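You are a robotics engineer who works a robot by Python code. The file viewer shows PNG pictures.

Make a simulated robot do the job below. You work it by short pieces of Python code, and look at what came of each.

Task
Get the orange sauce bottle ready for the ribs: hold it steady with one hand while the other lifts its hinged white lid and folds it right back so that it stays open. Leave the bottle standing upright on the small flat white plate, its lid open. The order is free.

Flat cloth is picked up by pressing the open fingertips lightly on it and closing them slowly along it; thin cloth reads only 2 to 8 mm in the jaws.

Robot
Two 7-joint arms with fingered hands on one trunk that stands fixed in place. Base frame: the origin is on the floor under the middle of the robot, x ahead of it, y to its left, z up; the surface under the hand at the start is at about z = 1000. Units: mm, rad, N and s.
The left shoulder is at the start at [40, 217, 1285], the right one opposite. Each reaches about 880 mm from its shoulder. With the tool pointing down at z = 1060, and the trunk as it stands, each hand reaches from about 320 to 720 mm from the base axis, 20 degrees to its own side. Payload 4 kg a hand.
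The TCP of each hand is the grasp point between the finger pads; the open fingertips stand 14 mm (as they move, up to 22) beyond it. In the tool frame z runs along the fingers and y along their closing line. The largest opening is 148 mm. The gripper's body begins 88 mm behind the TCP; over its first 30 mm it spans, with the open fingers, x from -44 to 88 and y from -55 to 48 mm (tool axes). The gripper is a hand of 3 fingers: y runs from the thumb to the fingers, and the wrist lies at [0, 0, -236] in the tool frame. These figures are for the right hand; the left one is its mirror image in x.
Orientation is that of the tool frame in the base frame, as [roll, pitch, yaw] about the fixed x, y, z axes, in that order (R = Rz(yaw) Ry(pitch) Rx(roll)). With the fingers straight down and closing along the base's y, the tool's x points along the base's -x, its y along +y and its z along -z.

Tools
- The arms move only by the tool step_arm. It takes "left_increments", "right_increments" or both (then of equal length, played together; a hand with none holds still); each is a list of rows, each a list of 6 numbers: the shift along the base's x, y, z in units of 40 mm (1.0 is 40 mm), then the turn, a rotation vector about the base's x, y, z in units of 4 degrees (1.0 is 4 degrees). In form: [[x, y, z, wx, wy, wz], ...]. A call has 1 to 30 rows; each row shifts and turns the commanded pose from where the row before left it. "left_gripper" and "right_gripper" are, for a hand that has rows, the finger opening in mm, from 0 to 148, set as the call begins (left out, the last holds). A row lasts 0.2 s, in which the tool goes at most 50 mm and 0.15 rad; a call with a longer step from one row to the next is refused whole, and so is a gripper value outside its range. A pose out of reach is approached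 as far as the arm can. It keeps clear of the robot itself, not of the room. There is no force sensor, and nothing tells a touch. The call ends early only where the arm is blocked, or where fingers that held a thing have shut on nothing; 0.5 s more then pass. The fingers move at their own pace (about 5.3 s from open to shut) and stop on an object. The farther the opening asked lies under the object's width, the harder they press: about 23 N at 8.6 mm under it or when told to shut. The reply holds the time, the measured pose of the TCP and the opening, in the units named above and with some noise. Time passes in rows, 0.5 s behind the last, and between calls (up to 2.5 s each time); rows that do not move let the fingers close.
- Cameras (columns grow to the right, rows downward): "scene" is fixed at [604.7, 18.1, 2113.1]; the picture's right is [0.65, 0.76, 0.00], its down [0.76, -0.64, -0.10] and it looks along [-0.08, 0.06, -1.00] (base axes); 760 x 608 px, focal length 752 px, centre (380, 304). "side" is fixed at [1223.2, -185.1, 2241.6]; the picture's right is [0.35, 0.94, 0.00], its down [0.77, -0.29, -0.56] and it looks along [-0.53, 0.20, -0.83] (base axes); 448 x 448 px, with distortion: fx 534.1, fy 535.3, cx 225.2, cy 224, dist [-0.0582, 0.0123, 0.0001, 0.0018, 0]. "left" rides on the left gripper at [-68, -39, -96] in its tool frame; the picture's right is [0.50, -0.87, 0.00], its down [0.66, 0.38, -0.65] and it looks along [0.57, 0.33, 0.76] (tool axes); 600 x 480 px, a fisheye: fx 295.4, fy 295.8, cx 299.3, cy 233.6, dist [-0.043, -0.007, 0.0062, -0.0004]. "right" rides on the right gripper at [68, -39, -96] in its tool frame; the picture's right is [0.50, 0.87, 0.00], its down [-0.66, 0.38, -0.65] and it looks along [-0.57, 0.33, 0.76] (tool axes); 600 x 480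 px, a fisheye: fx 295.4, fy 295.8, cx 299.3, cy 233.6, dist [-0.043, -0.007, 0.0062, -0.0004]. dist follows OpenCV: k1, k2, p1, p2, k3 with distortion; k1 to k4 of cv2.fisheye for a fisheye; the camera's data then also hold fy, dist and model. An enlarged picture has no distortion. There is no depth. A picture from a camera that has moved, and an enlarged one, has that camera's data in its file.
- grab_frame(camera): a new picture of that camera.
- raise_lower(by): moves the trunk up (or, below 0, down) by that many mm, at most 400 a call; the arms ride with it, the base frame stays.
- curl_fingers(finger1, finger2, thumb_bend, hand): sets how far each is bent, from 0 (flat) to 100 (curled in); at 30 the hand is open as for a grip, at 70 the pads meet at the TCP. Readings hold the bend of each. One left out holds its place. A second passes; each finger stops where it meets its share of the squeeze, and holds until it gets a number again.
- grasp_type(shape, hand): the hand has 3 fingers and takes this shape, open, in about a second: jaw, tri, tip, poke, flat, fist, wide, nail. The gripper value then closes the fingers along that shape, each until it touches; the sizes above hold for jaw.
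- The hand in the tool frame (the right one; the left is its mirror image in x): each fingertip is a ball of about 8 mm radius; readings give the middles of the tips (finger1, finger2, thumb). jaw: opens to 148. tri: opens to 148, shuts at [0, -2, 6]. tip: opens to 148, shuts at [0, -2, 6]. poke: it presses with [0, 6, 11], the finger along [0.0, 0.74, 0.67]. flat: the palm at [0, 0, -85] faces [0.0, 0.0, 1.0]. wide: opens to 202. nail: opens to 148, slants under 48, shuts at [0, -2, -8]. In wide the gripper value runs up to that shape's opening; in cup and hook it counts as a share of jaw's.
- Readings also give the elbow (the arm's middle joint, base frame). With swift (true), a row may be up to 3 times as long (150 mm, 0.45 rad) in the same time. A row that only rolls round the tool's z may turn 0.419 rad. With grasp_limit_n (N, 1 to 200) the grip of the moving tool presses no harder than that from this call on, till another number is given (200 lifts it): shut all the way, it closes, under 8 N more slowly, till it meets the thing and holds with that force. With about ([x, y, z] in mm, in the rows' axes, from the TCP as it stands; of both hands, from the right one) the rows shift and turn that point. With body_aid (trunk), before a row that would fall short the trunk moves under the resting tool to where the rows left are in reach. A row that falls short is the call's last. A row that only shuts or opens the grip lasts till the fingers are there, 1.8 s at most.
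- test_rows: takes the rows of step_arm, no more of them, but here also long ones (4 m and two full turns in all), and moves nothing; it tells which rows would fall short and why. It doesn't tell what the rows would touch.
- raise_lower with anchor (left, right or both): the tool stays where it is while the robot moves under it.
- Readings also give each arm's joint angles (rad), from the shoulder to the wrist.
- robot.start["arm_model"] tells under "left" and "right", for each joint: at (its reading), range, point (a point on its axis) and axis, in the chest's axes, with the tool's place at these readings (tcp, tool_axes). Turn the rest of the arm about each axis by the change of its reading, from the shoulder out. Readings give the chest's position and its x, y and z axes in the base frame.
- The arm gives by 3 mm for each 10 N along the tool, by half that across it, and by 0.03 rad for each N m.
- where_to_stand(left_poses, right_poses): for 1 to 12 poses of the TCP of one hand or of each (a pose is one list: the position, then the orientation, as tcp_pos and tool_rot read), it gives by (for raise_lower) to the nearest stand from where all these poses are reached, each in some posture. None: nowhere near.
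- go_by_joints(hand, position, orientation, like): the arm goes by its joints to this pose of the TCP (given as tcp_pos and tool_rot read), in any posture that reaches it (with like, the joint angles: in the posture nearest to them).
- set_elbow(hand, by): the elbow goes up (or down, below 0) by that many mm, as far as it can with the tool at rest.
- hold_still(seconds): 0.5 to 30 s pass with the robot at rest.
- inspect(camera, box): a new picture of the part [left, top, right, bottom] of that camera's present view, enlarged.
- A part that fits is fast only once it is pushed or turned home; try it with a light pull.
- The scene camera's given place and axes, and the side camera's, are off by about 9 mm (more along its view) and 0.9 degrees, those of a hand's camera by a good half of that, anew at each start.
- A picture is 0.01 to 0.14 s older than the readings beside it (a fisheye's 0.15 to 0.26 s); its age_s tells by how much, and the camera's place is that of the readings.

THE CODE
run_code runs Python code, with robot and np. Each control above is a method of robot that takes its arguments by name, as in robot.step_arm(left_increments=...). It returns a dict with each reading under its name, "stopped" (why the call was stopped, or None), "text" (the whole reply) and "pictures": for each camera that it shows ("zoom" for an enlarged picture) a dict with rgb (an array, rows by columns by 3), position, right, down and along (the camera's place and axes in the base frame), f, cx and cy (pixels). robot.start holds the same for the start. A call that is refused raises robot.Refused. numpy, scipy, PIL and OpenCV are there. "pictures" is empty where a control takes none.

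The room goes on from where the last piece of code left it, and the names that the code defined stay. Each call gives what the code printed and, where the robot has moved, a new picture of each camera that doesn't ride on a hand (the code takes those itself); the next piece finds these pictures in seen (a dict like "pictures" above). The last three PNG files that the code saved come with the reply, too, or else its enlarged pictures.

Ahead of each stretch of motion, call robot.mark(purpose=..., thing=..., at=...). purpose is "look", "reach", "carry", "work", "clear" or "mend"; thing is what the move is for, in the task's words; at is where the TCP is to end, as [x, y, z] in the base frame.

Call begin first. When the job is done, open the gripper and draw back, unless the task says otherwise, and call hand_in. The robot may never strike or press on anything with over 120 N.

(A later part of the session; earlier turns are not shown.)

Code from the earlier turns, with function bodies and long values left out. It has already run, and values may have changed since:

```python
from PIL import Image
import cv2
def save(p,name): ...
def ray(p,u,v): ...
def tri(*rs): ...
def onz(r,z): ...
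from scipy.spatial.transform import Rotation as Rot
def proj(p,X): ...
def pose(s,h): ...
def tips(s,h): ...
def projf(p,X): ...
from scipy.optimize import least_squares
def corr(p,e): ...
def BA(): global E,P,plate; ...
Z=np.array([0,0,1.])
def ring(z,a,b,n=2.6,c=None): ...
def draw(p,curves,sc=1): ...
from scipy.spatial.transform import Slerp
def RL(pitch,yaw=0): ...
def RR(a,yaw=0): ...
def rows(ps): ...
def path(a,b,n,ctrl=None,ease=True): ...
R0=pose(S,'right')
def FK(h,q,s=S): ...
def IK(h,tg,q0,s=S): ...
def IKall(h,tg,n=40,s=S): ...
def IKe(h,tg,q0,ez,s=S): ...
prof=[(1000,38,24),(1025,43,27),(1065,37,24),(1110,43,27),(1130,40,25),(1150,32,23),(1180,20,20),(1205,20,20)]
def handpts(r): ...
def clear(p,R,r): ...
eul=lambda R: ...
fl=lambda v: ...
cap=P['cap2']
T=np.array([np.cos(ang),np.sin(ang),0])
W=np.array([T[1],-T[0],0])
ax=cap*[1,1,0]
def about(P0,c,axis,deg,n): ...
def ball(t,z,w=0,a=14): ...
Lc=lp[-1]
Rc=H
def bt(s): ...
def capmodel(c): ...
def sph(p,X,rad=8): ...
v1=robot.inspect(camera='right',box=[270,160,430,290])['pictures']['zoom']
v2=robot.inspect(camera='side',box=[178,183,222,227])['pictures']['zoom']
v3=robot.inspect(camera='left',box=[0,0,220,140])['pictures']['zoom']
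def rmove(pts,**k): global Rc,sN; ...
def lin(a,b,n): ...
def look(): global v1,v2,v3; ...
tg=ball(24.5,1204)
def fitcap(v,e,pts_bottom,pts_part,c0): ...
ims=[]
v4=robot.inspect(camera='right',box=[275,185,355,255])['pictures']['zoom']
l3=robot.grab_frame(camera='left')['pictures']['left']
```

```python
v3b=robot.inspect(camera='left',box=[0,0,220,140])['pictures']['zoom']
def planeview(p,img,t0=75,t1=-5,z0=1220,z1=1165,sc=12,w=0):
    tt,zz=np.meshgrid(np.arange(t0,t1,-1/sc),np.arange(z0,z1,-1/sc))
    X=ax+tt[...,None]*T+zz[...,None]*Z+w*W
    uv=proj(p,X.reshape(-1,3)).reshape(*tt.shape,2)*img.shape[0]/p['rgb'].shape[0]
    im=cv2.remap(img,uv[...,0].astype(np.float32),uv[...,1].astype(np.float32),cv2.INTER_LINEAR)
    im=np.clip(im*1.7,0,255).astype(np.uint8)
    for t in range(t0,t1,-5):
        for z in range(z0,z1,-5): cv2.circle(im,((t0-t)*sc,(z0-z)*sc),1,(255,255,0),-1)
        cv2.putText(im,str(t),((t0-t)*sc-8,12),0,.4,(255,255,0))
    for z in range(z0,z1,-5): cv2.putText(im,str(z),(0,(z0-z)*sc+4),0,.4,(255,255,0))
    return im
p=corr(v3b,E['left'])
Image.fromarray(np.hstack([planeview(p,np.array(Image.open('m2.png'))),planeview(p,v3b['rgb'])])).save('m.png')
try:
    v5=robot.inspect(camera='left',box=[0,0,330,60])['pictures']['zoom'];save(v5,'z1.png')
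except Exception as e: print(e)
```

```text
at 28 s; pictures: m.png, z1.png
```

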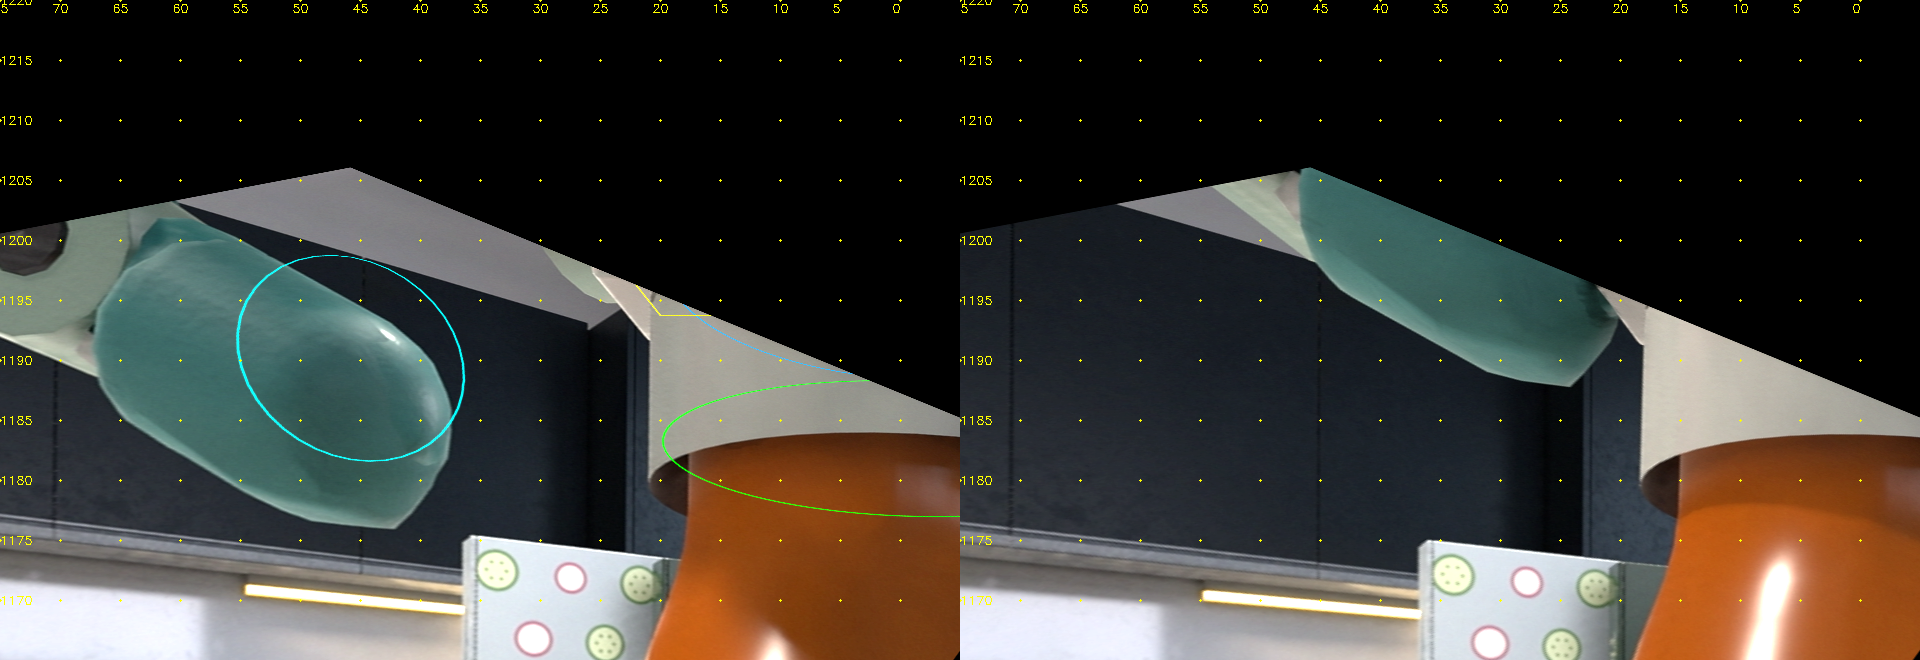

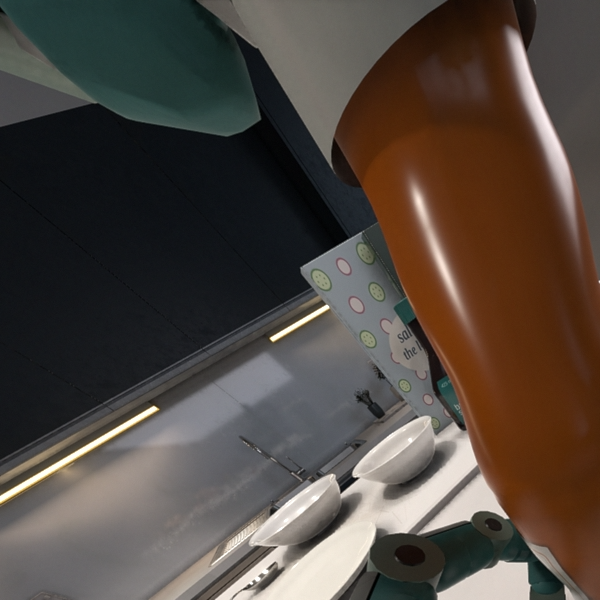

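```python
tg=ball(21,1187.5)
robot.mark(purpose='mend',thing='hinged white lid',at=fl(tg[0]))
pts=[ball(26,1201),ball(27,1197),ball(27,1193),ball(26,1189.5),ball(24.3,1187.8),ball(22.5,1187.5),tg]
Ln=(Lc[0]-1*Z,Lc[1])
rmove(pts,left_increments=rows(path(Lc,Ln,len(pts))),grasp_limit_n=30);Lc=Ln
look()
```

```text
None ball [  22.58    0.71 1185.32] tips [0.2, -1.2, 7.3] L [456.5, 42.6, 1078.2] [[-11.1, 6.7, 0.9], [0.8, 5.7, 4.4], [-0.6, -51.9, 4.8]]
at 30 s; pictures: scene, side, m.png
```

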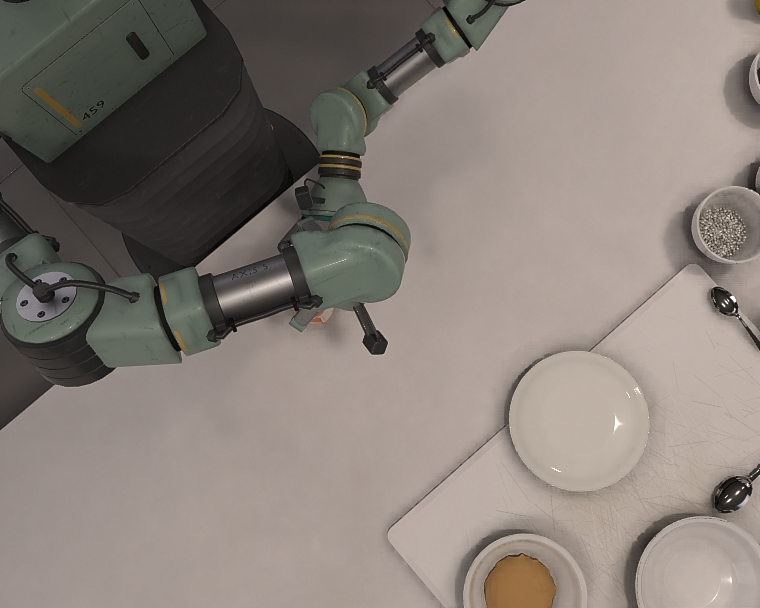

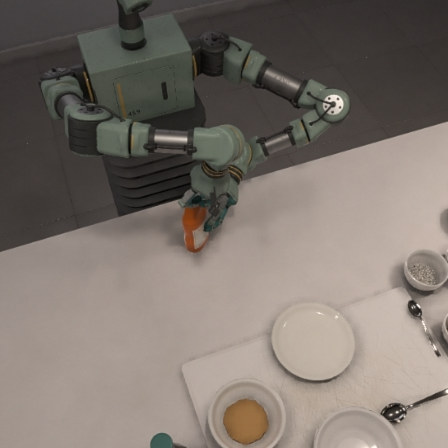

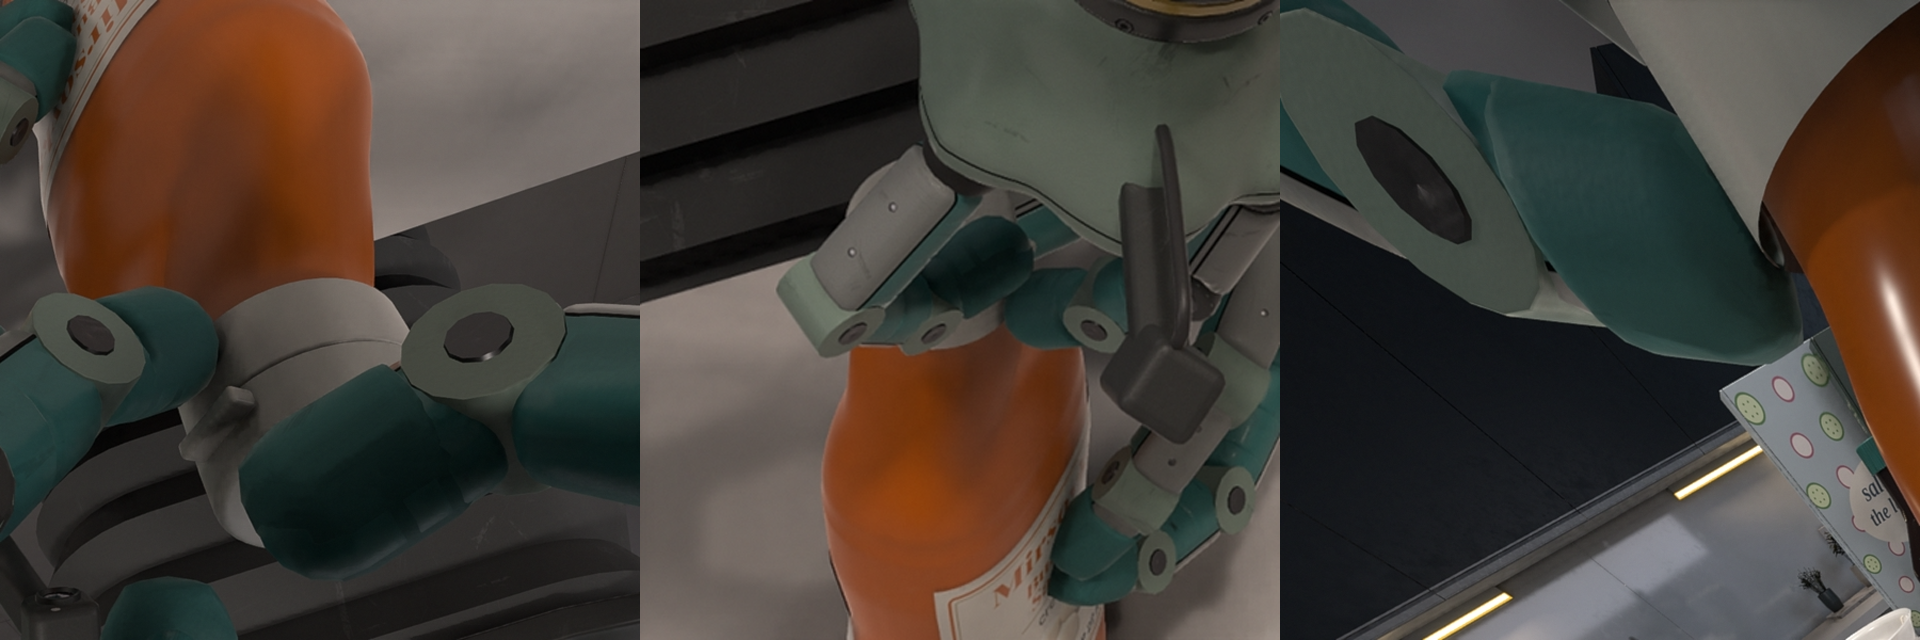

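```python
tg=ball(14.5,1203)
robot.mark(purpose='work',thing='hinged white lid',at=fl(tg[0]))
rmove([ball(20.6,1189.5),ball(20,1191.5),ball(19.2,1193.5),ball(18.3,1195.5),ball(17.4,1197.4),ball(16.4,1199.3),ball(15.5,1201.2),tg])
look()
```

```text
None ball [  14.51   -0.07 1204.28] tips [0.1, 2.2, 5.4] L [456.4, 42.8, 1077.5] [[-10.3, 5.7, 0.8], [-0.1, 4.5, 4.0], [0.2, -52.8, 4.4]]
at 32 s; pictures: scene, side, m.png
```

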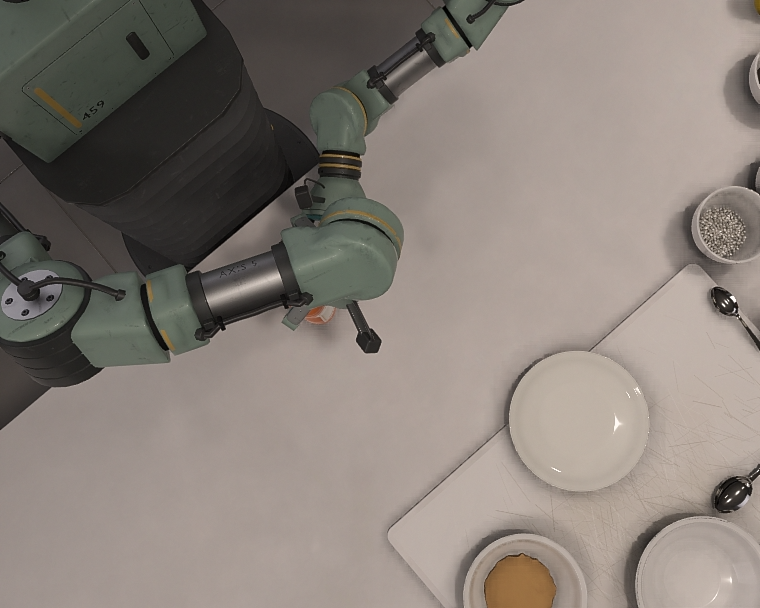

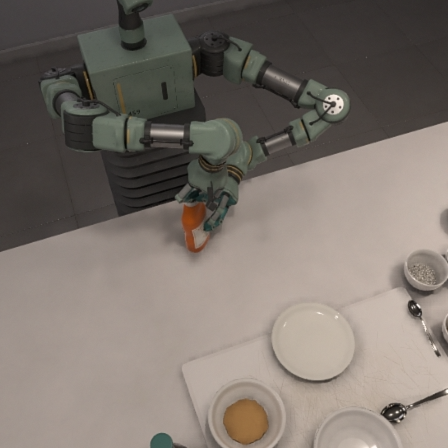

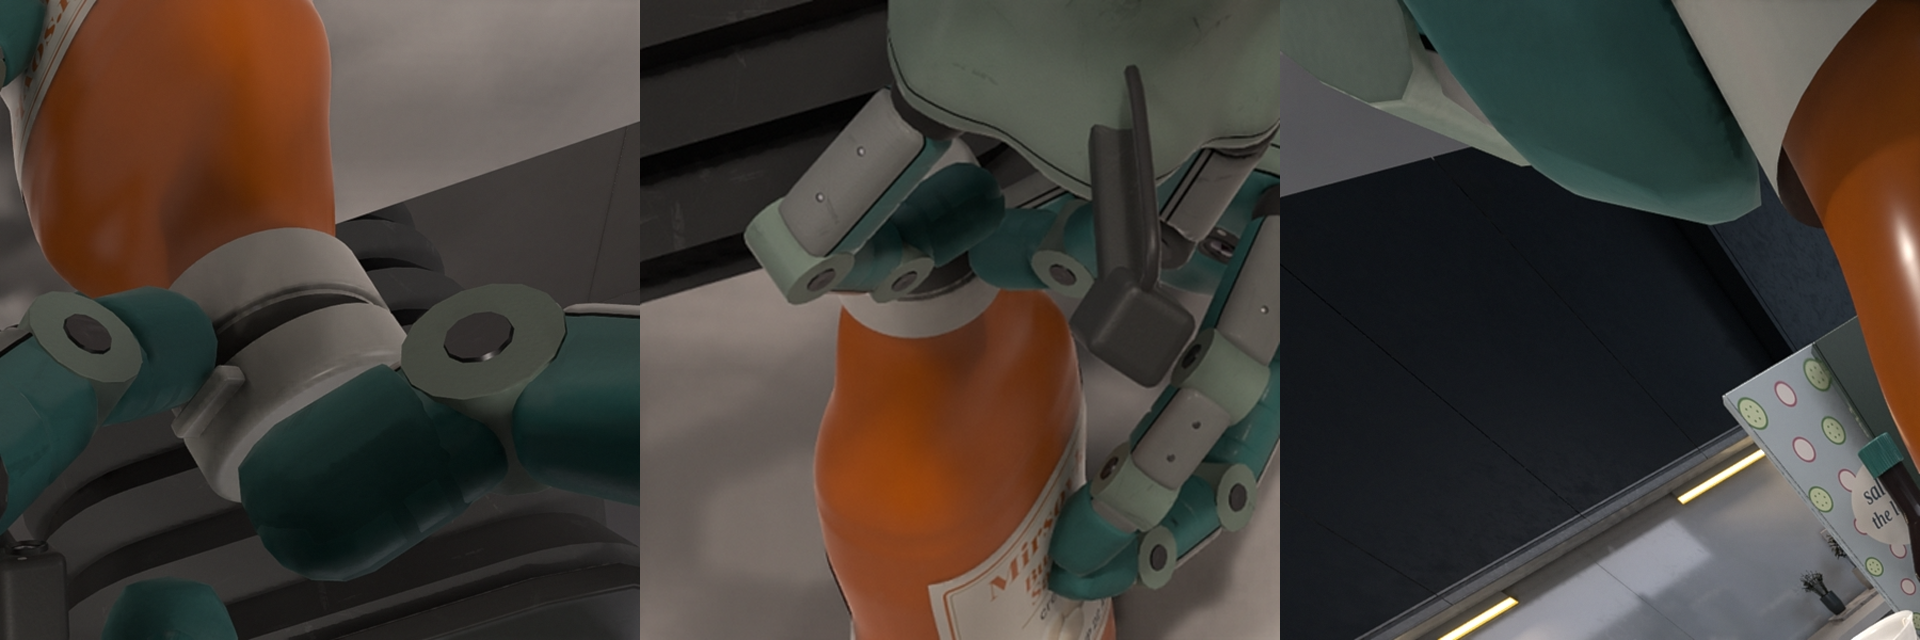

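```python
tg=ball(-25,1227)
robot.mark(purpose='work',thing='hinged white lid',at=fl(tg[0]))
rmove([ball(*a) for a in [(13.3,1205.8),(11.5,1209.2),(9,1212.7),(5.5,1216.3),(1.3,1219.5),(-3.5,1222.3),(-8.7,1224.5),(-14,1226),(-18.8,1226.8),(-22.5,1227)]]+[tg])
def look():
    global v1,v2,v3
    v1=robot.inspect(camera='right',box=[190,90,420,310])['pictures']['zoom']
    v2=robot.inspect(camera='side',box=[160,170,220,230])['pictures']['zoom']
    v3=robot.inspect(camera='left',box=[60,0,360,60])['pictures']['zoom']
    Image.fromarray(np.hstack([cv2.resize(v['rgb'],(640,640),interpolation=cv2.INTER_CUBIC) for v in (v1,v2,v3)])).save('m.png')
look()
```

```text
None ball [ -25.05   -1.41 1224.66] tips [-0.3, -0.6, 6.8] L [456.9, 42.7, 1077.1] [[-9.7, 5.7, 0.0], [1.5, 5.0, 3.7], [0.1, -51.8, 4.9]]
at 34 s; pictures: scene, side, m.png
```

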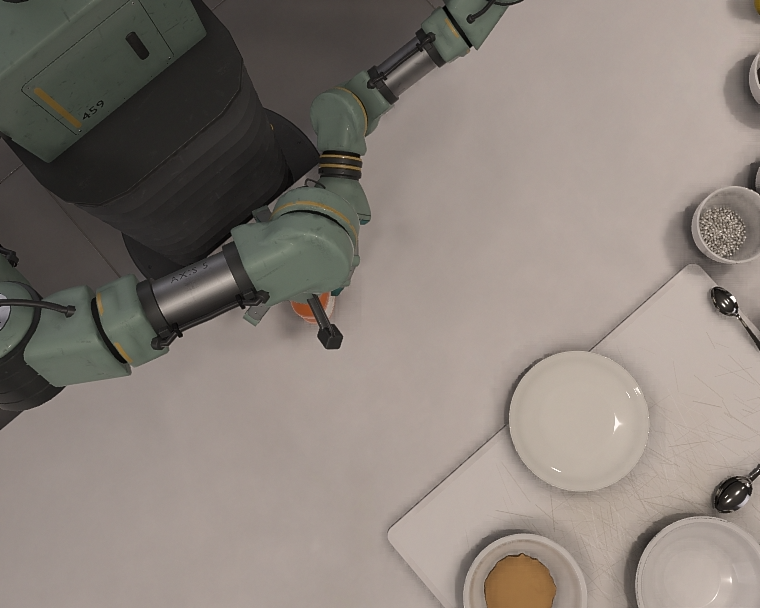

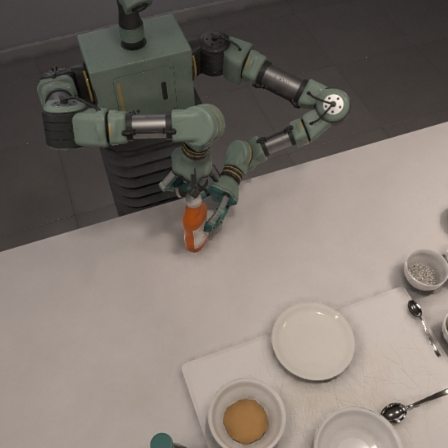

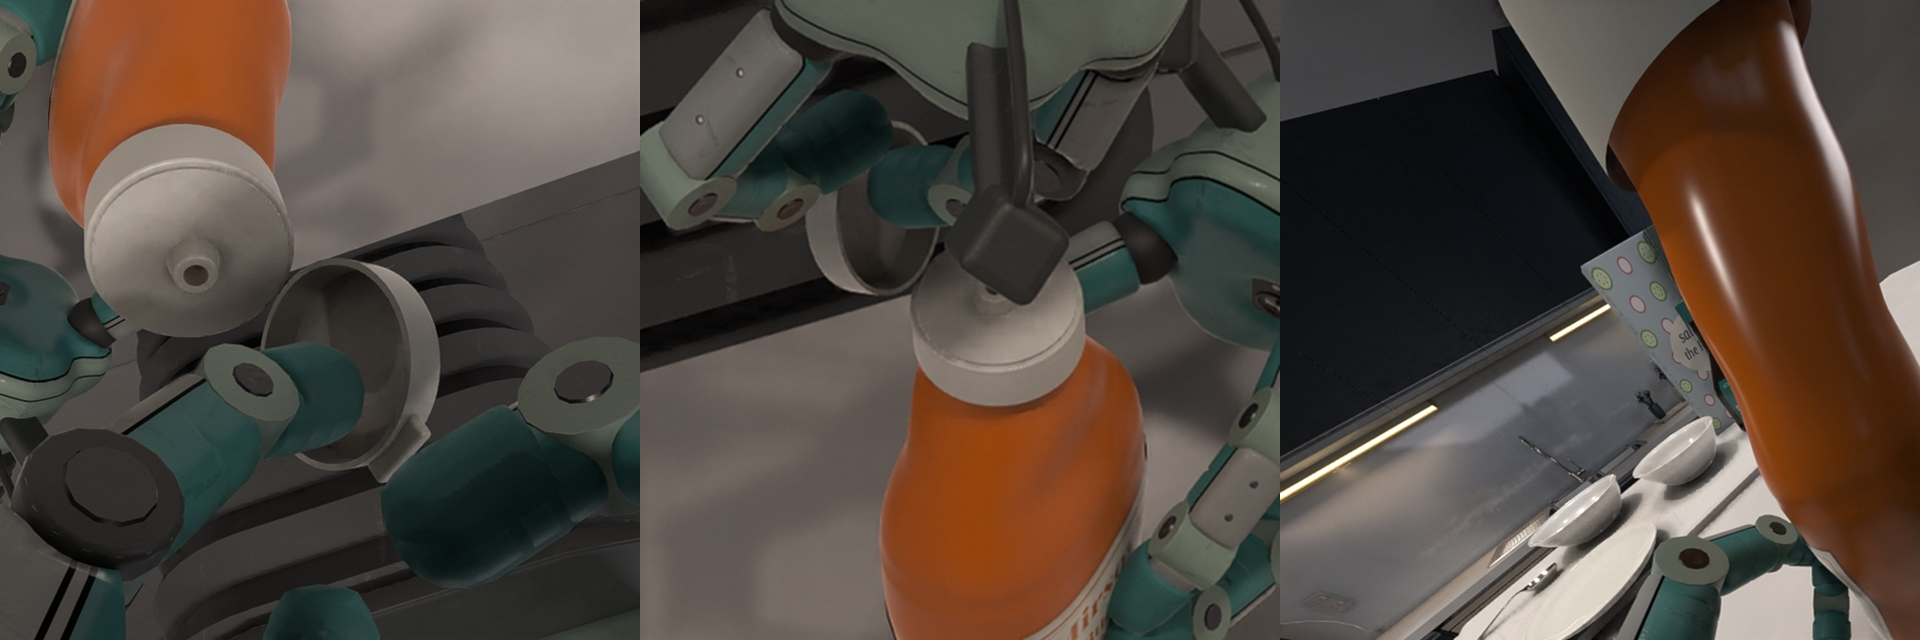

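```python
def lidmodel(c,th):
    # c: centre of the parting plane
    h=c-19.9*T;a=np.radians(th);u=T*np.cos(a)+Z*np.sin(a);n=-T*np.sin(a)+Z*np.cos(a)
    t=np.linspace(0,2*np.pi,720)
    circ=lambda o,u: o+19.7*(np.outer(np.cos(t),u)+np.outer(np.sin(t),W))
    return [circ(c-13.8*Z,T),circ(c,T),circ(h+19.9*u,u),circ(h+19.9*u+7.5*n,u)]
p=corr(v1,E['right']);k=600/640
D={0:[(184,124),(120,150),(245,145)],1:[(185,158),(84,245),(293,250),(190,337)],2:[(340,258),(263,350),(411,365),(335,471)]}
def f(x):
    M=lidmodel(ax+x[0]*T+x[1]*W+x[2]*Z,x[3]);r=[]
    for i,pts in D.items():
        cur=proj(p,M[i]).astype(np.float32)
        for uv in pts: r.append(cv2.pointPolygonTest(cur,(uv[0]*k,uv[1]*k),True))
    return r
from scipy.optimize import minimize
o=minimize(lambda x:np.sum(np.square(f(x))),[-5,0,1195,105],method='Powell');print(o.x,np.array(f(o.x)))
M=lidmodel(ax+o.x[0]*T+o.x[1]*W+o.x[2]*Z,o.x[3])
Image.fromarray(np.hstack([draw(p,M+[sph(p,tips(sN,'right')[2])],1.5),draw(corr(v2,E['side']),M,900/448)])).save('m.png')
```

```text
[  -3.21   -0.56 1198.66  107.92] [-0.76  3.98  0.48 -2.9   0.36  1.89  3.96  0.69 -1.15 -0.33 -3.36]
at 34 s; pictures: m.png
```

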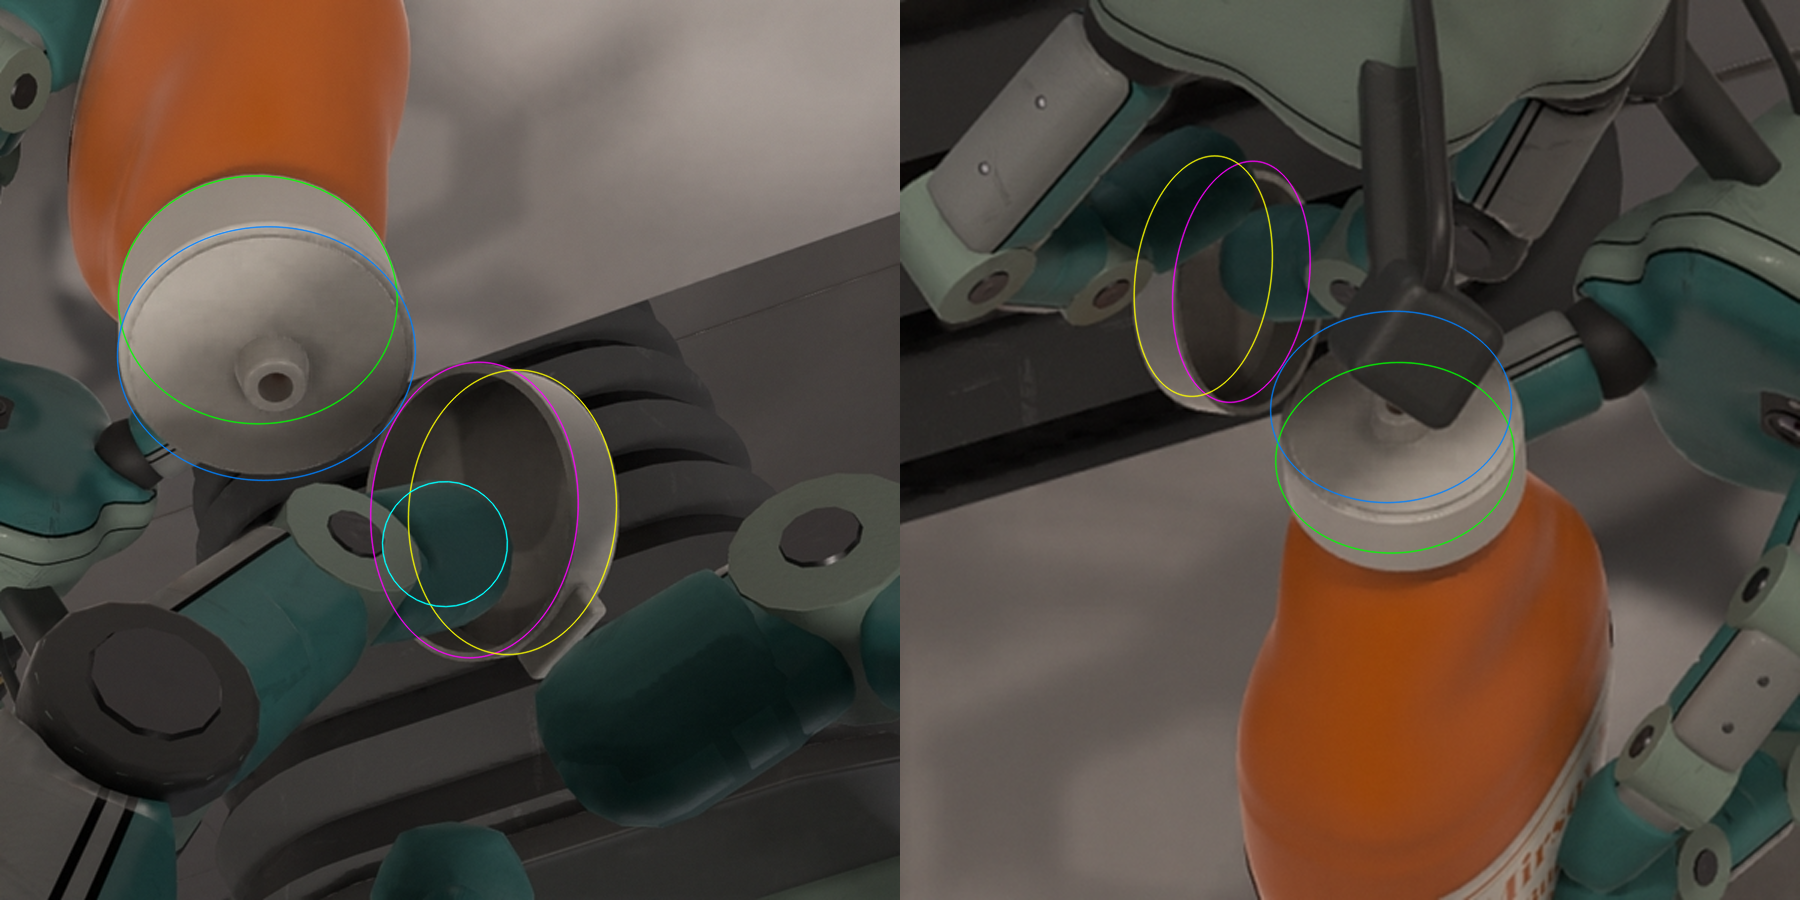

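```python
def arc(phi,r=30): return ball(-22.8+r*np.cos(np.radians(phi)),1197+r*np.sin(np.radians(phi)))
tg=arc(128)
robot.mark(purpose='work',thing='hinged white lid',at=fl(tg[0]))
rmove([arc(a) for a in (99,105.5,112.5,119,124.5)]+[tg])
look()
```

```text
None ball [ -39.84    0.22 1218.36] tips [-0.3, -0.6, 6.8] L [456.9, 42.7, 1077.2] [[-8.5, 6.0, -0.1], [1.5, 5.0, 3.7], [0.1, -51.8, 4.9]]
at 36 s; pictures: scene, side, m.png
```

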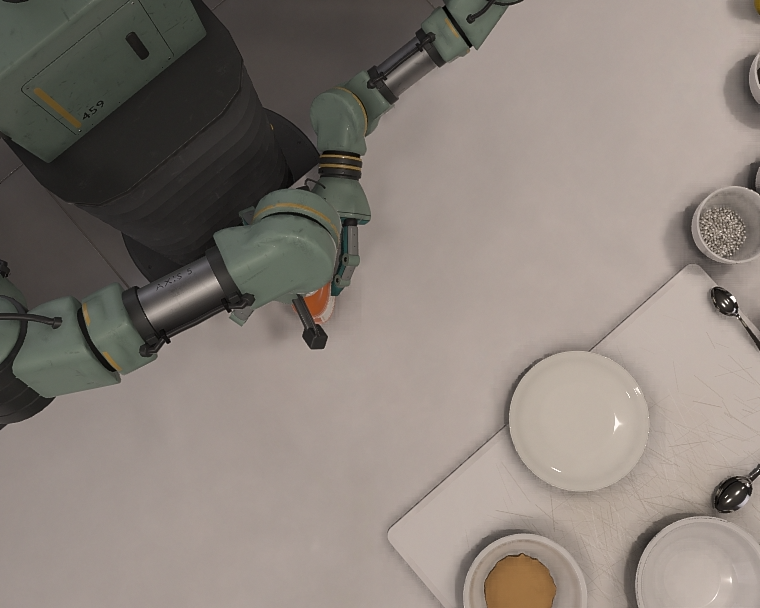

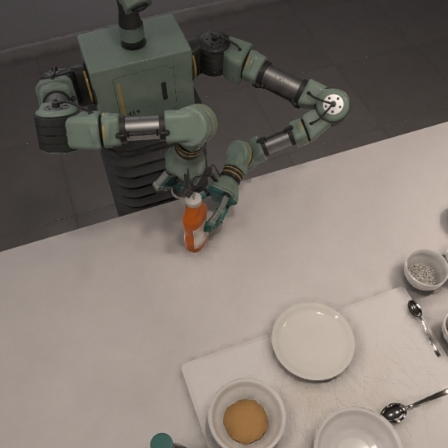

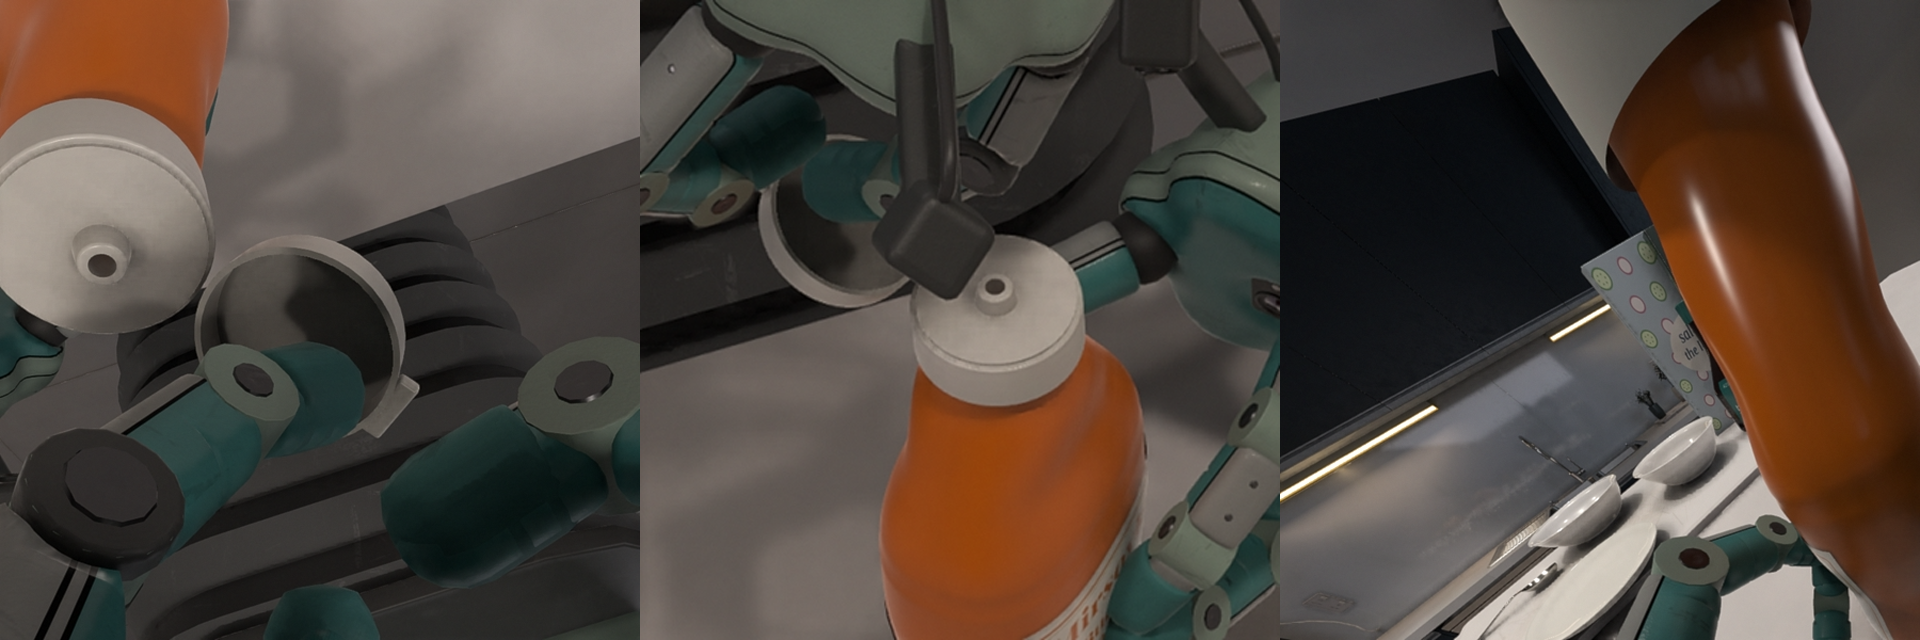

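```python
tg=arc(152)
robot.mark(purpose='work',thing='hinged white lid',at=fl(tg[0]))
rmove([arc(a) for a in (131.5,137,143,148.5)]+[tg])
look()
```

```text
None ball [ -52.83   -1.03 1216.66] tips [-0.1, 3.9, 4.2] L [455.0, 40.9, 1078.3] [[-10.4, 3.7, 0.1], [-0.3, 3.5, 4.2], [0.0, -53.0, 6.0]]
at 37 s; pictures: scene, side, m.png
```

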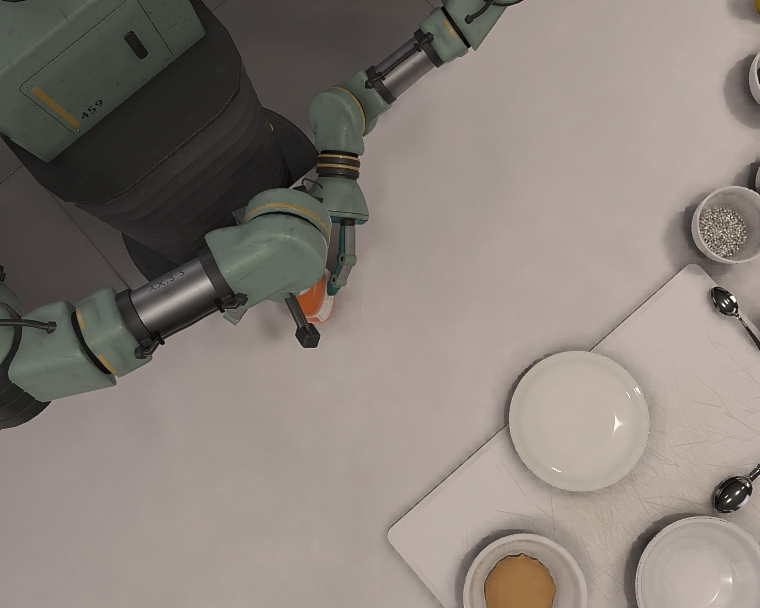

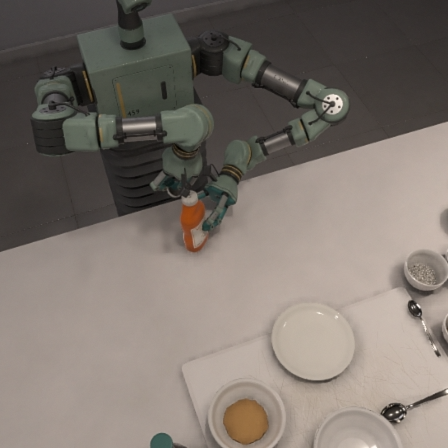

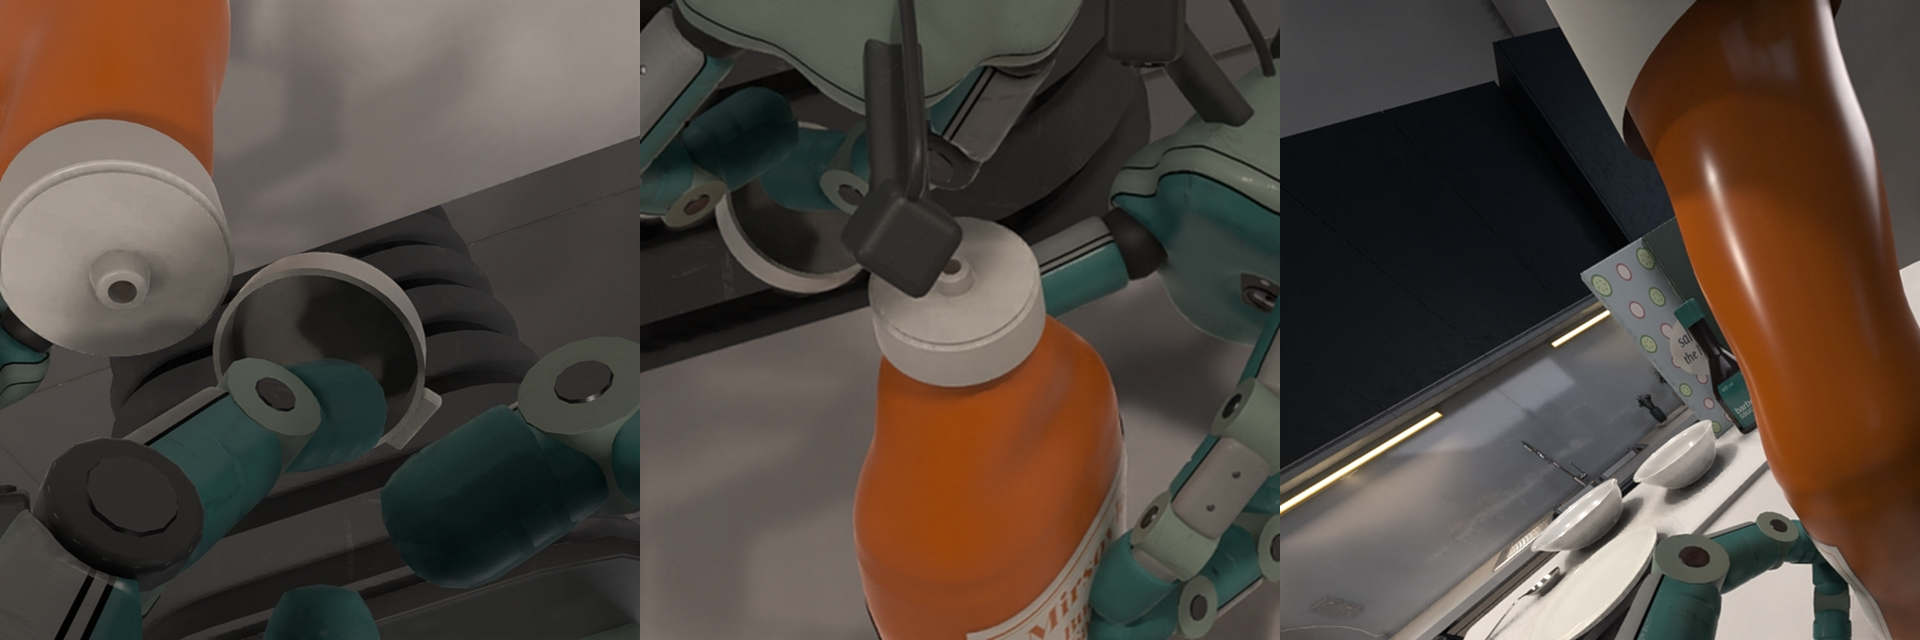

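```python
endR=(np.array([420,-170,1340.]),R0[1])
pts=[ball(-47.5,1213.3),ball(-45,1216.3),ball(-42,1220),ball(-38,1226),ball(-34,1235),ball(-31,1247),ball(-30,1261)]
rest=path(pts[-1],endR,21,ctrl=pts[-1][0]+[3,-5,80],ease=False)
n=21;s=np.linspace(0,1,n+1);se=0.35*(3*s**2-2*s**3)+0.65*s;sp=np.sin(s*np.pi/2)*.6+.4*s
Rs=Slerp([0,1],Rot.from_matrix([pts[-1][1],endR[1]]))(np.clip(se,0,1)).as_matrix();c=pts[-1][0]+[3,-5,80]
rest=[((1-t)**2*pts[-1][0]+2*t*(1-t)*c+t*t*endR[0],R) for t,R in zip(sp,Rs)]
pts=pts+rest[1:]
rw=np.array(rows([Rc]+pts));print(np.radians(4*np.linalg.norm(rw[:,3:],axis=1)).max())
tt=robot.test_rows(right_increments=rw.tolist())['text'];print(tt)
if tt.startswith('every'):
    robot.mark(purpose='clear',thing='hinged white lid',at=fl(endR[0]))
    rmove(pts)
    print(sN['text'])
    y1=robot.inspect(camera='scene',box=[250,235,365,340])['pictures']['zoom']
    y2=robot.inspect(camera='side',box=[155,177,235,257])['pictures']['zoom']
    r3=robot.grab_frame(camera='right')['pictures']['right']
    save(y1,'z1.png');save(y2,'z2.png');save(r3,'r.png')
```

```text
0.1321529675774937
every row is in reach
right fingertips at the last pose, as now bent (base frame): [[401.0, -161.0, 1373.0], [435.0, -161.0, 1373.0], [418.0, -166.0, 1337.0]]
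None ball [-158.54  116.09 1333.6 ] tips [0.0, -1.3, 5.9] L [458.2, 42.6, 1077.3] [[-8.7, 4.3, -0.4], [2.4, 4.8, 4.6], [0.0, -53.0, 6.0]]
t: 43.7
left_tcp_pos: [458.2, 42.6, 1077.3]
left_tool_rot: [-2.603, 1.363, 2.885]
left_opening: 49.3
left_shape: jaw
left_bend: [71.0, 72.0, 45.0]
left_fingertips: [[-8.7, 4.3, -0.4], [2.4, 4.8, 4.6], [0.0, -53.0, 6.0]]
left_joint angles: [1.438, 0.815, -2.138, 2.4, -0.356, -1.049, -2.44]
left_elbow: [303.7, 464.2, 1231.6]
right_tcp_pos: [417.8, -171.1, 1339.5]
right_tool_rot: [3.138, 0.001, 3.139]
right_opening: 0.0
right_shape: poke
right_bend: [78.0, 78.0, 89.0]
right_fingertips: [[17.2, 8.8, -31.7], [-17.0, 8.8, -32.0], [0.0, -1.3, 5.9]]
right_joint angles: [2.278, 0.618, -1.627, 1.698, -1.799, 2.32, 1.869]
right_elbow: [279.7, -405.1, 1489.7]
right joints allow a turn about the tool's z of: [1.396, -4.887]
trunk travel left (down, up): [-454.0, 52.0]
chest position: [5.7, 0.9, 1285.5]
chest axes: [[1.0, 0.0, -0.0044], [0.0, 1.0, -0.0003], [0.0044, 0.0003, 1.0]]
at 44 s; pictures: scene, side, z1.png, z2.png, r.png
```

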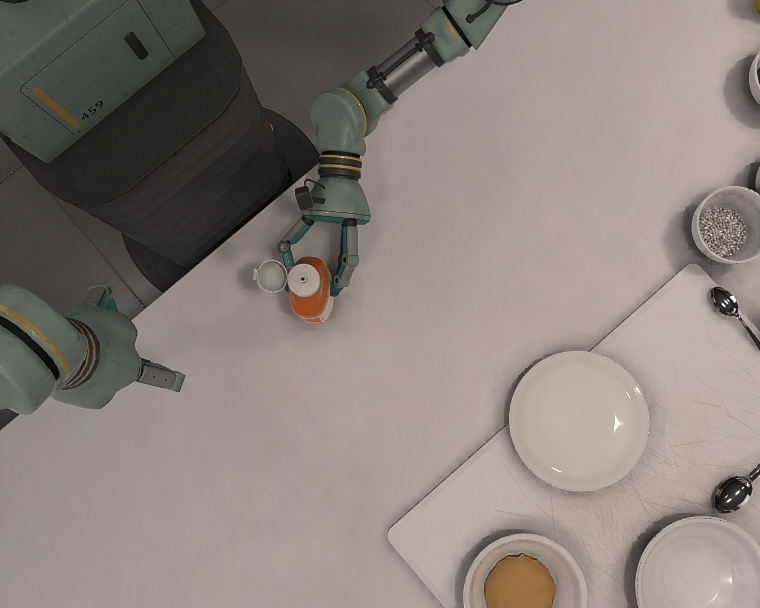

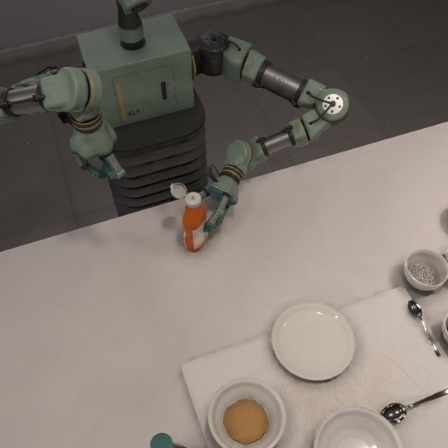

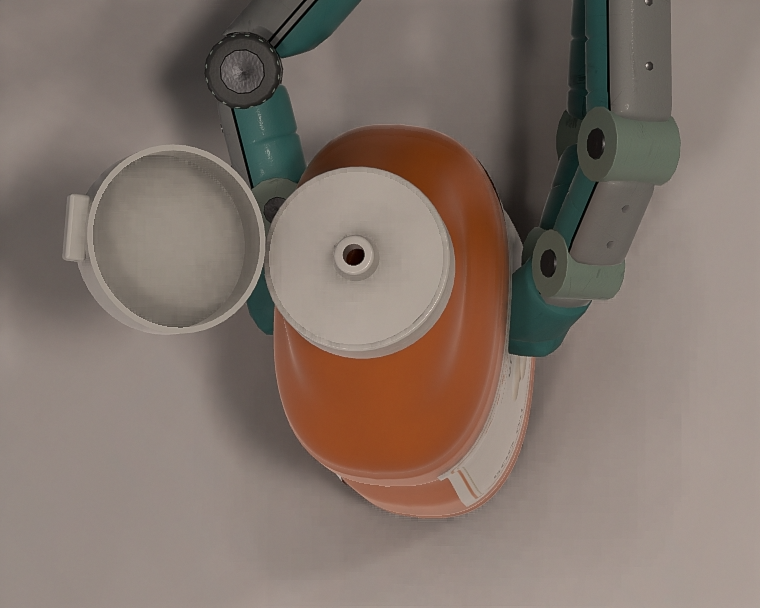

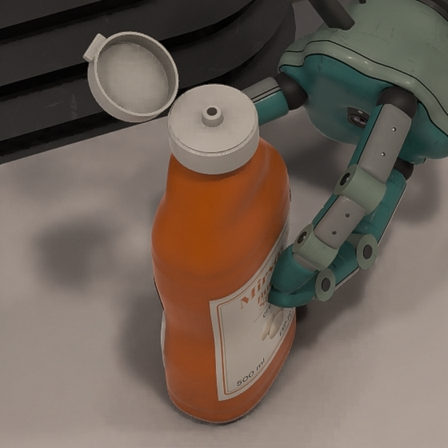

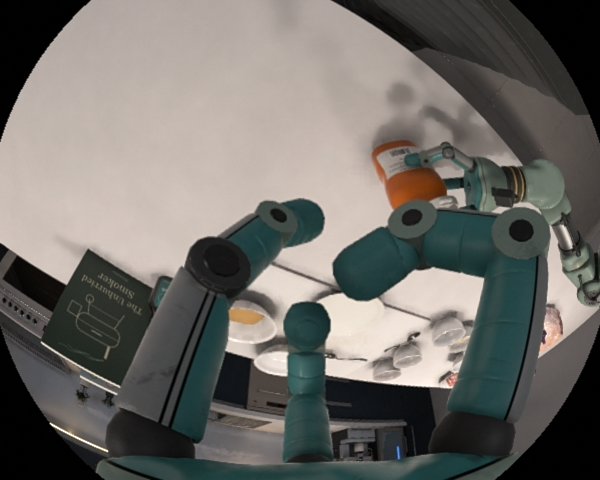

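```python
c1=corr(y1,E['scene']);c2=corr(y2,E['side'])
noz,_=tri(ray(c1,353,256),ray(c2,212,111));print(noz,_,(noz-ax)@T,(noz-ax)@W)
cc=noz*[1,1,0]+1196*Z
cv=[ring(*p_,c=cc) for p_ in prof[:2]]+lidmodel(cc,145)
Image.fromarray(np.hstack([draw(c1,cv,1),draw(c2,cv,608/448)])).save('m.png')
l4=robot.grab_frame(camera='left')['pictures']['left']
base0=cc*[1,1,0]+1000*Z
def hold(b,yaw):
    Q=Rot.from_euler('z',yaw,degrees=True).as_matrix();return (np.array(b,float)+Q@(Lc0[0]-base0),Q@Lc0[1])
Lc0=Lc
def bez(P_,t):
    P_=[np.array(a,float) for a in P_]
    while len(P_)>1: P_=[a*(1-t)+b*t for a,b in zip(P_[:-1],P_[1:])]
    return P_[0]
for yaw in (30,40,50):
    s=np.linspace(0,1,25);s=.85*(3*s**2-2*s**3)+.15*s
    ps=[Lc]+[hold(bez([base0+25*Z,base0+[50,25,100],[800,180,1110],[826,189,1035]],t),yaw*t) for t in s]+[hold([826,189,1012],yaw)]
    print(yaw,robot.test_rows(left_increments=rows(ps))['text'])
    q=np.array(sN['left_joint angles'])
    for tg in ps[::5]+ps[-1:]:
        q=IKe('left',tg,q,1200,sN);print(q)
```

```text
[ 446.5    19.69 1201.41] [np.float64(0.3337622075158266), np.float64(0.33376220751583124)] -2.438860549178841 0.5687392440031386
30 every row is in reach
left fingertips at the last pose, as now bent (base frame): [[827.0, 220.0, 1097.0], [829.0, 218.0, 1086.0], [815.0, 162.0, 1094.0]]
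[ 1.27  0.87 -1.93  2.38 -0.32 -0.94 -2.62]
[ 1.23  0.91 -1.7   2.43 -0.04 -0.92 -2.83]
[ 1.25  0.93 -1.5   2.22  0.17 -0.78 -3.  ]
[ 1.4   0.83 -1.59  1.72  0.14 -0.48 -3.  ]
[ 1.37  0.66 -1.56  1.25  0.04 -0.3  -3.  ]
[ 1.3   0.59 -1.48  1.12 -0.02 -0.3  -3.  ]
[ 1.3   0.57 -1.58  1.08 -0.3  -0.29 -2.67]
40 every row is in reach
left fingertips at the last pose, as now bent (base frame): [[821.0, 219.0, 1097.0], [824.0, 218.0, 1086.0], [820.0, 160.0, 1094.0]]
[ 1.27  0.87 -1.93  2.38 -0.32 -0.94 -2.62]
[ 1.23  0.9  -1.71  2.44 -0.04 -0.96 -2.81]
[ 1.2   0.91 -1.45  2.26  0.22 -0.9  -2.99]
[ 1.33  0.81 -1.49  1.79  0.22 -0.71 -3.  ]
[ 1.31  0.63 -1.46  1.35  0.15 -0.61 -3.  ]
[ 1.3   0.56 -1.5   1.22  0.06 -0.65 -2.86]
[ 1.31  0.54 -1.6   1.18 -0.04 -0.64 -2.7 ]
50 every row is in reach
left fingertips at the last pose, as now bent (base frame): [[817.0, 218.0, 1097.0], [820.0, 217.0, 1086.0], [825.0, 159.0, 1094.0]]
[ 1.27  0.87 -1.93  2.38 -0.32 -0.94 -2.62]
[ 1.24  0.89 -1.72  2.44 -0.03 -1.   -2.8 ]
[ 1.21  0.88 -1.47  2.29  0.22 -1.04 -2.92]
[ 1.25  0.76 -1.37  1.84  0.29 -0.94 -3.  ]
[ 1.29  0.58 -1.43  1.4   0.2  -0.89 -2.9 ]
[ 1.31  0.5  -1.53  1.25  0.16 -0.96 -2.74]
[ 1.32  0.48 -1.63  1.21  0.11 -0.95 -2.62]
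at 44 s; pictures: scene, side, m.png
```

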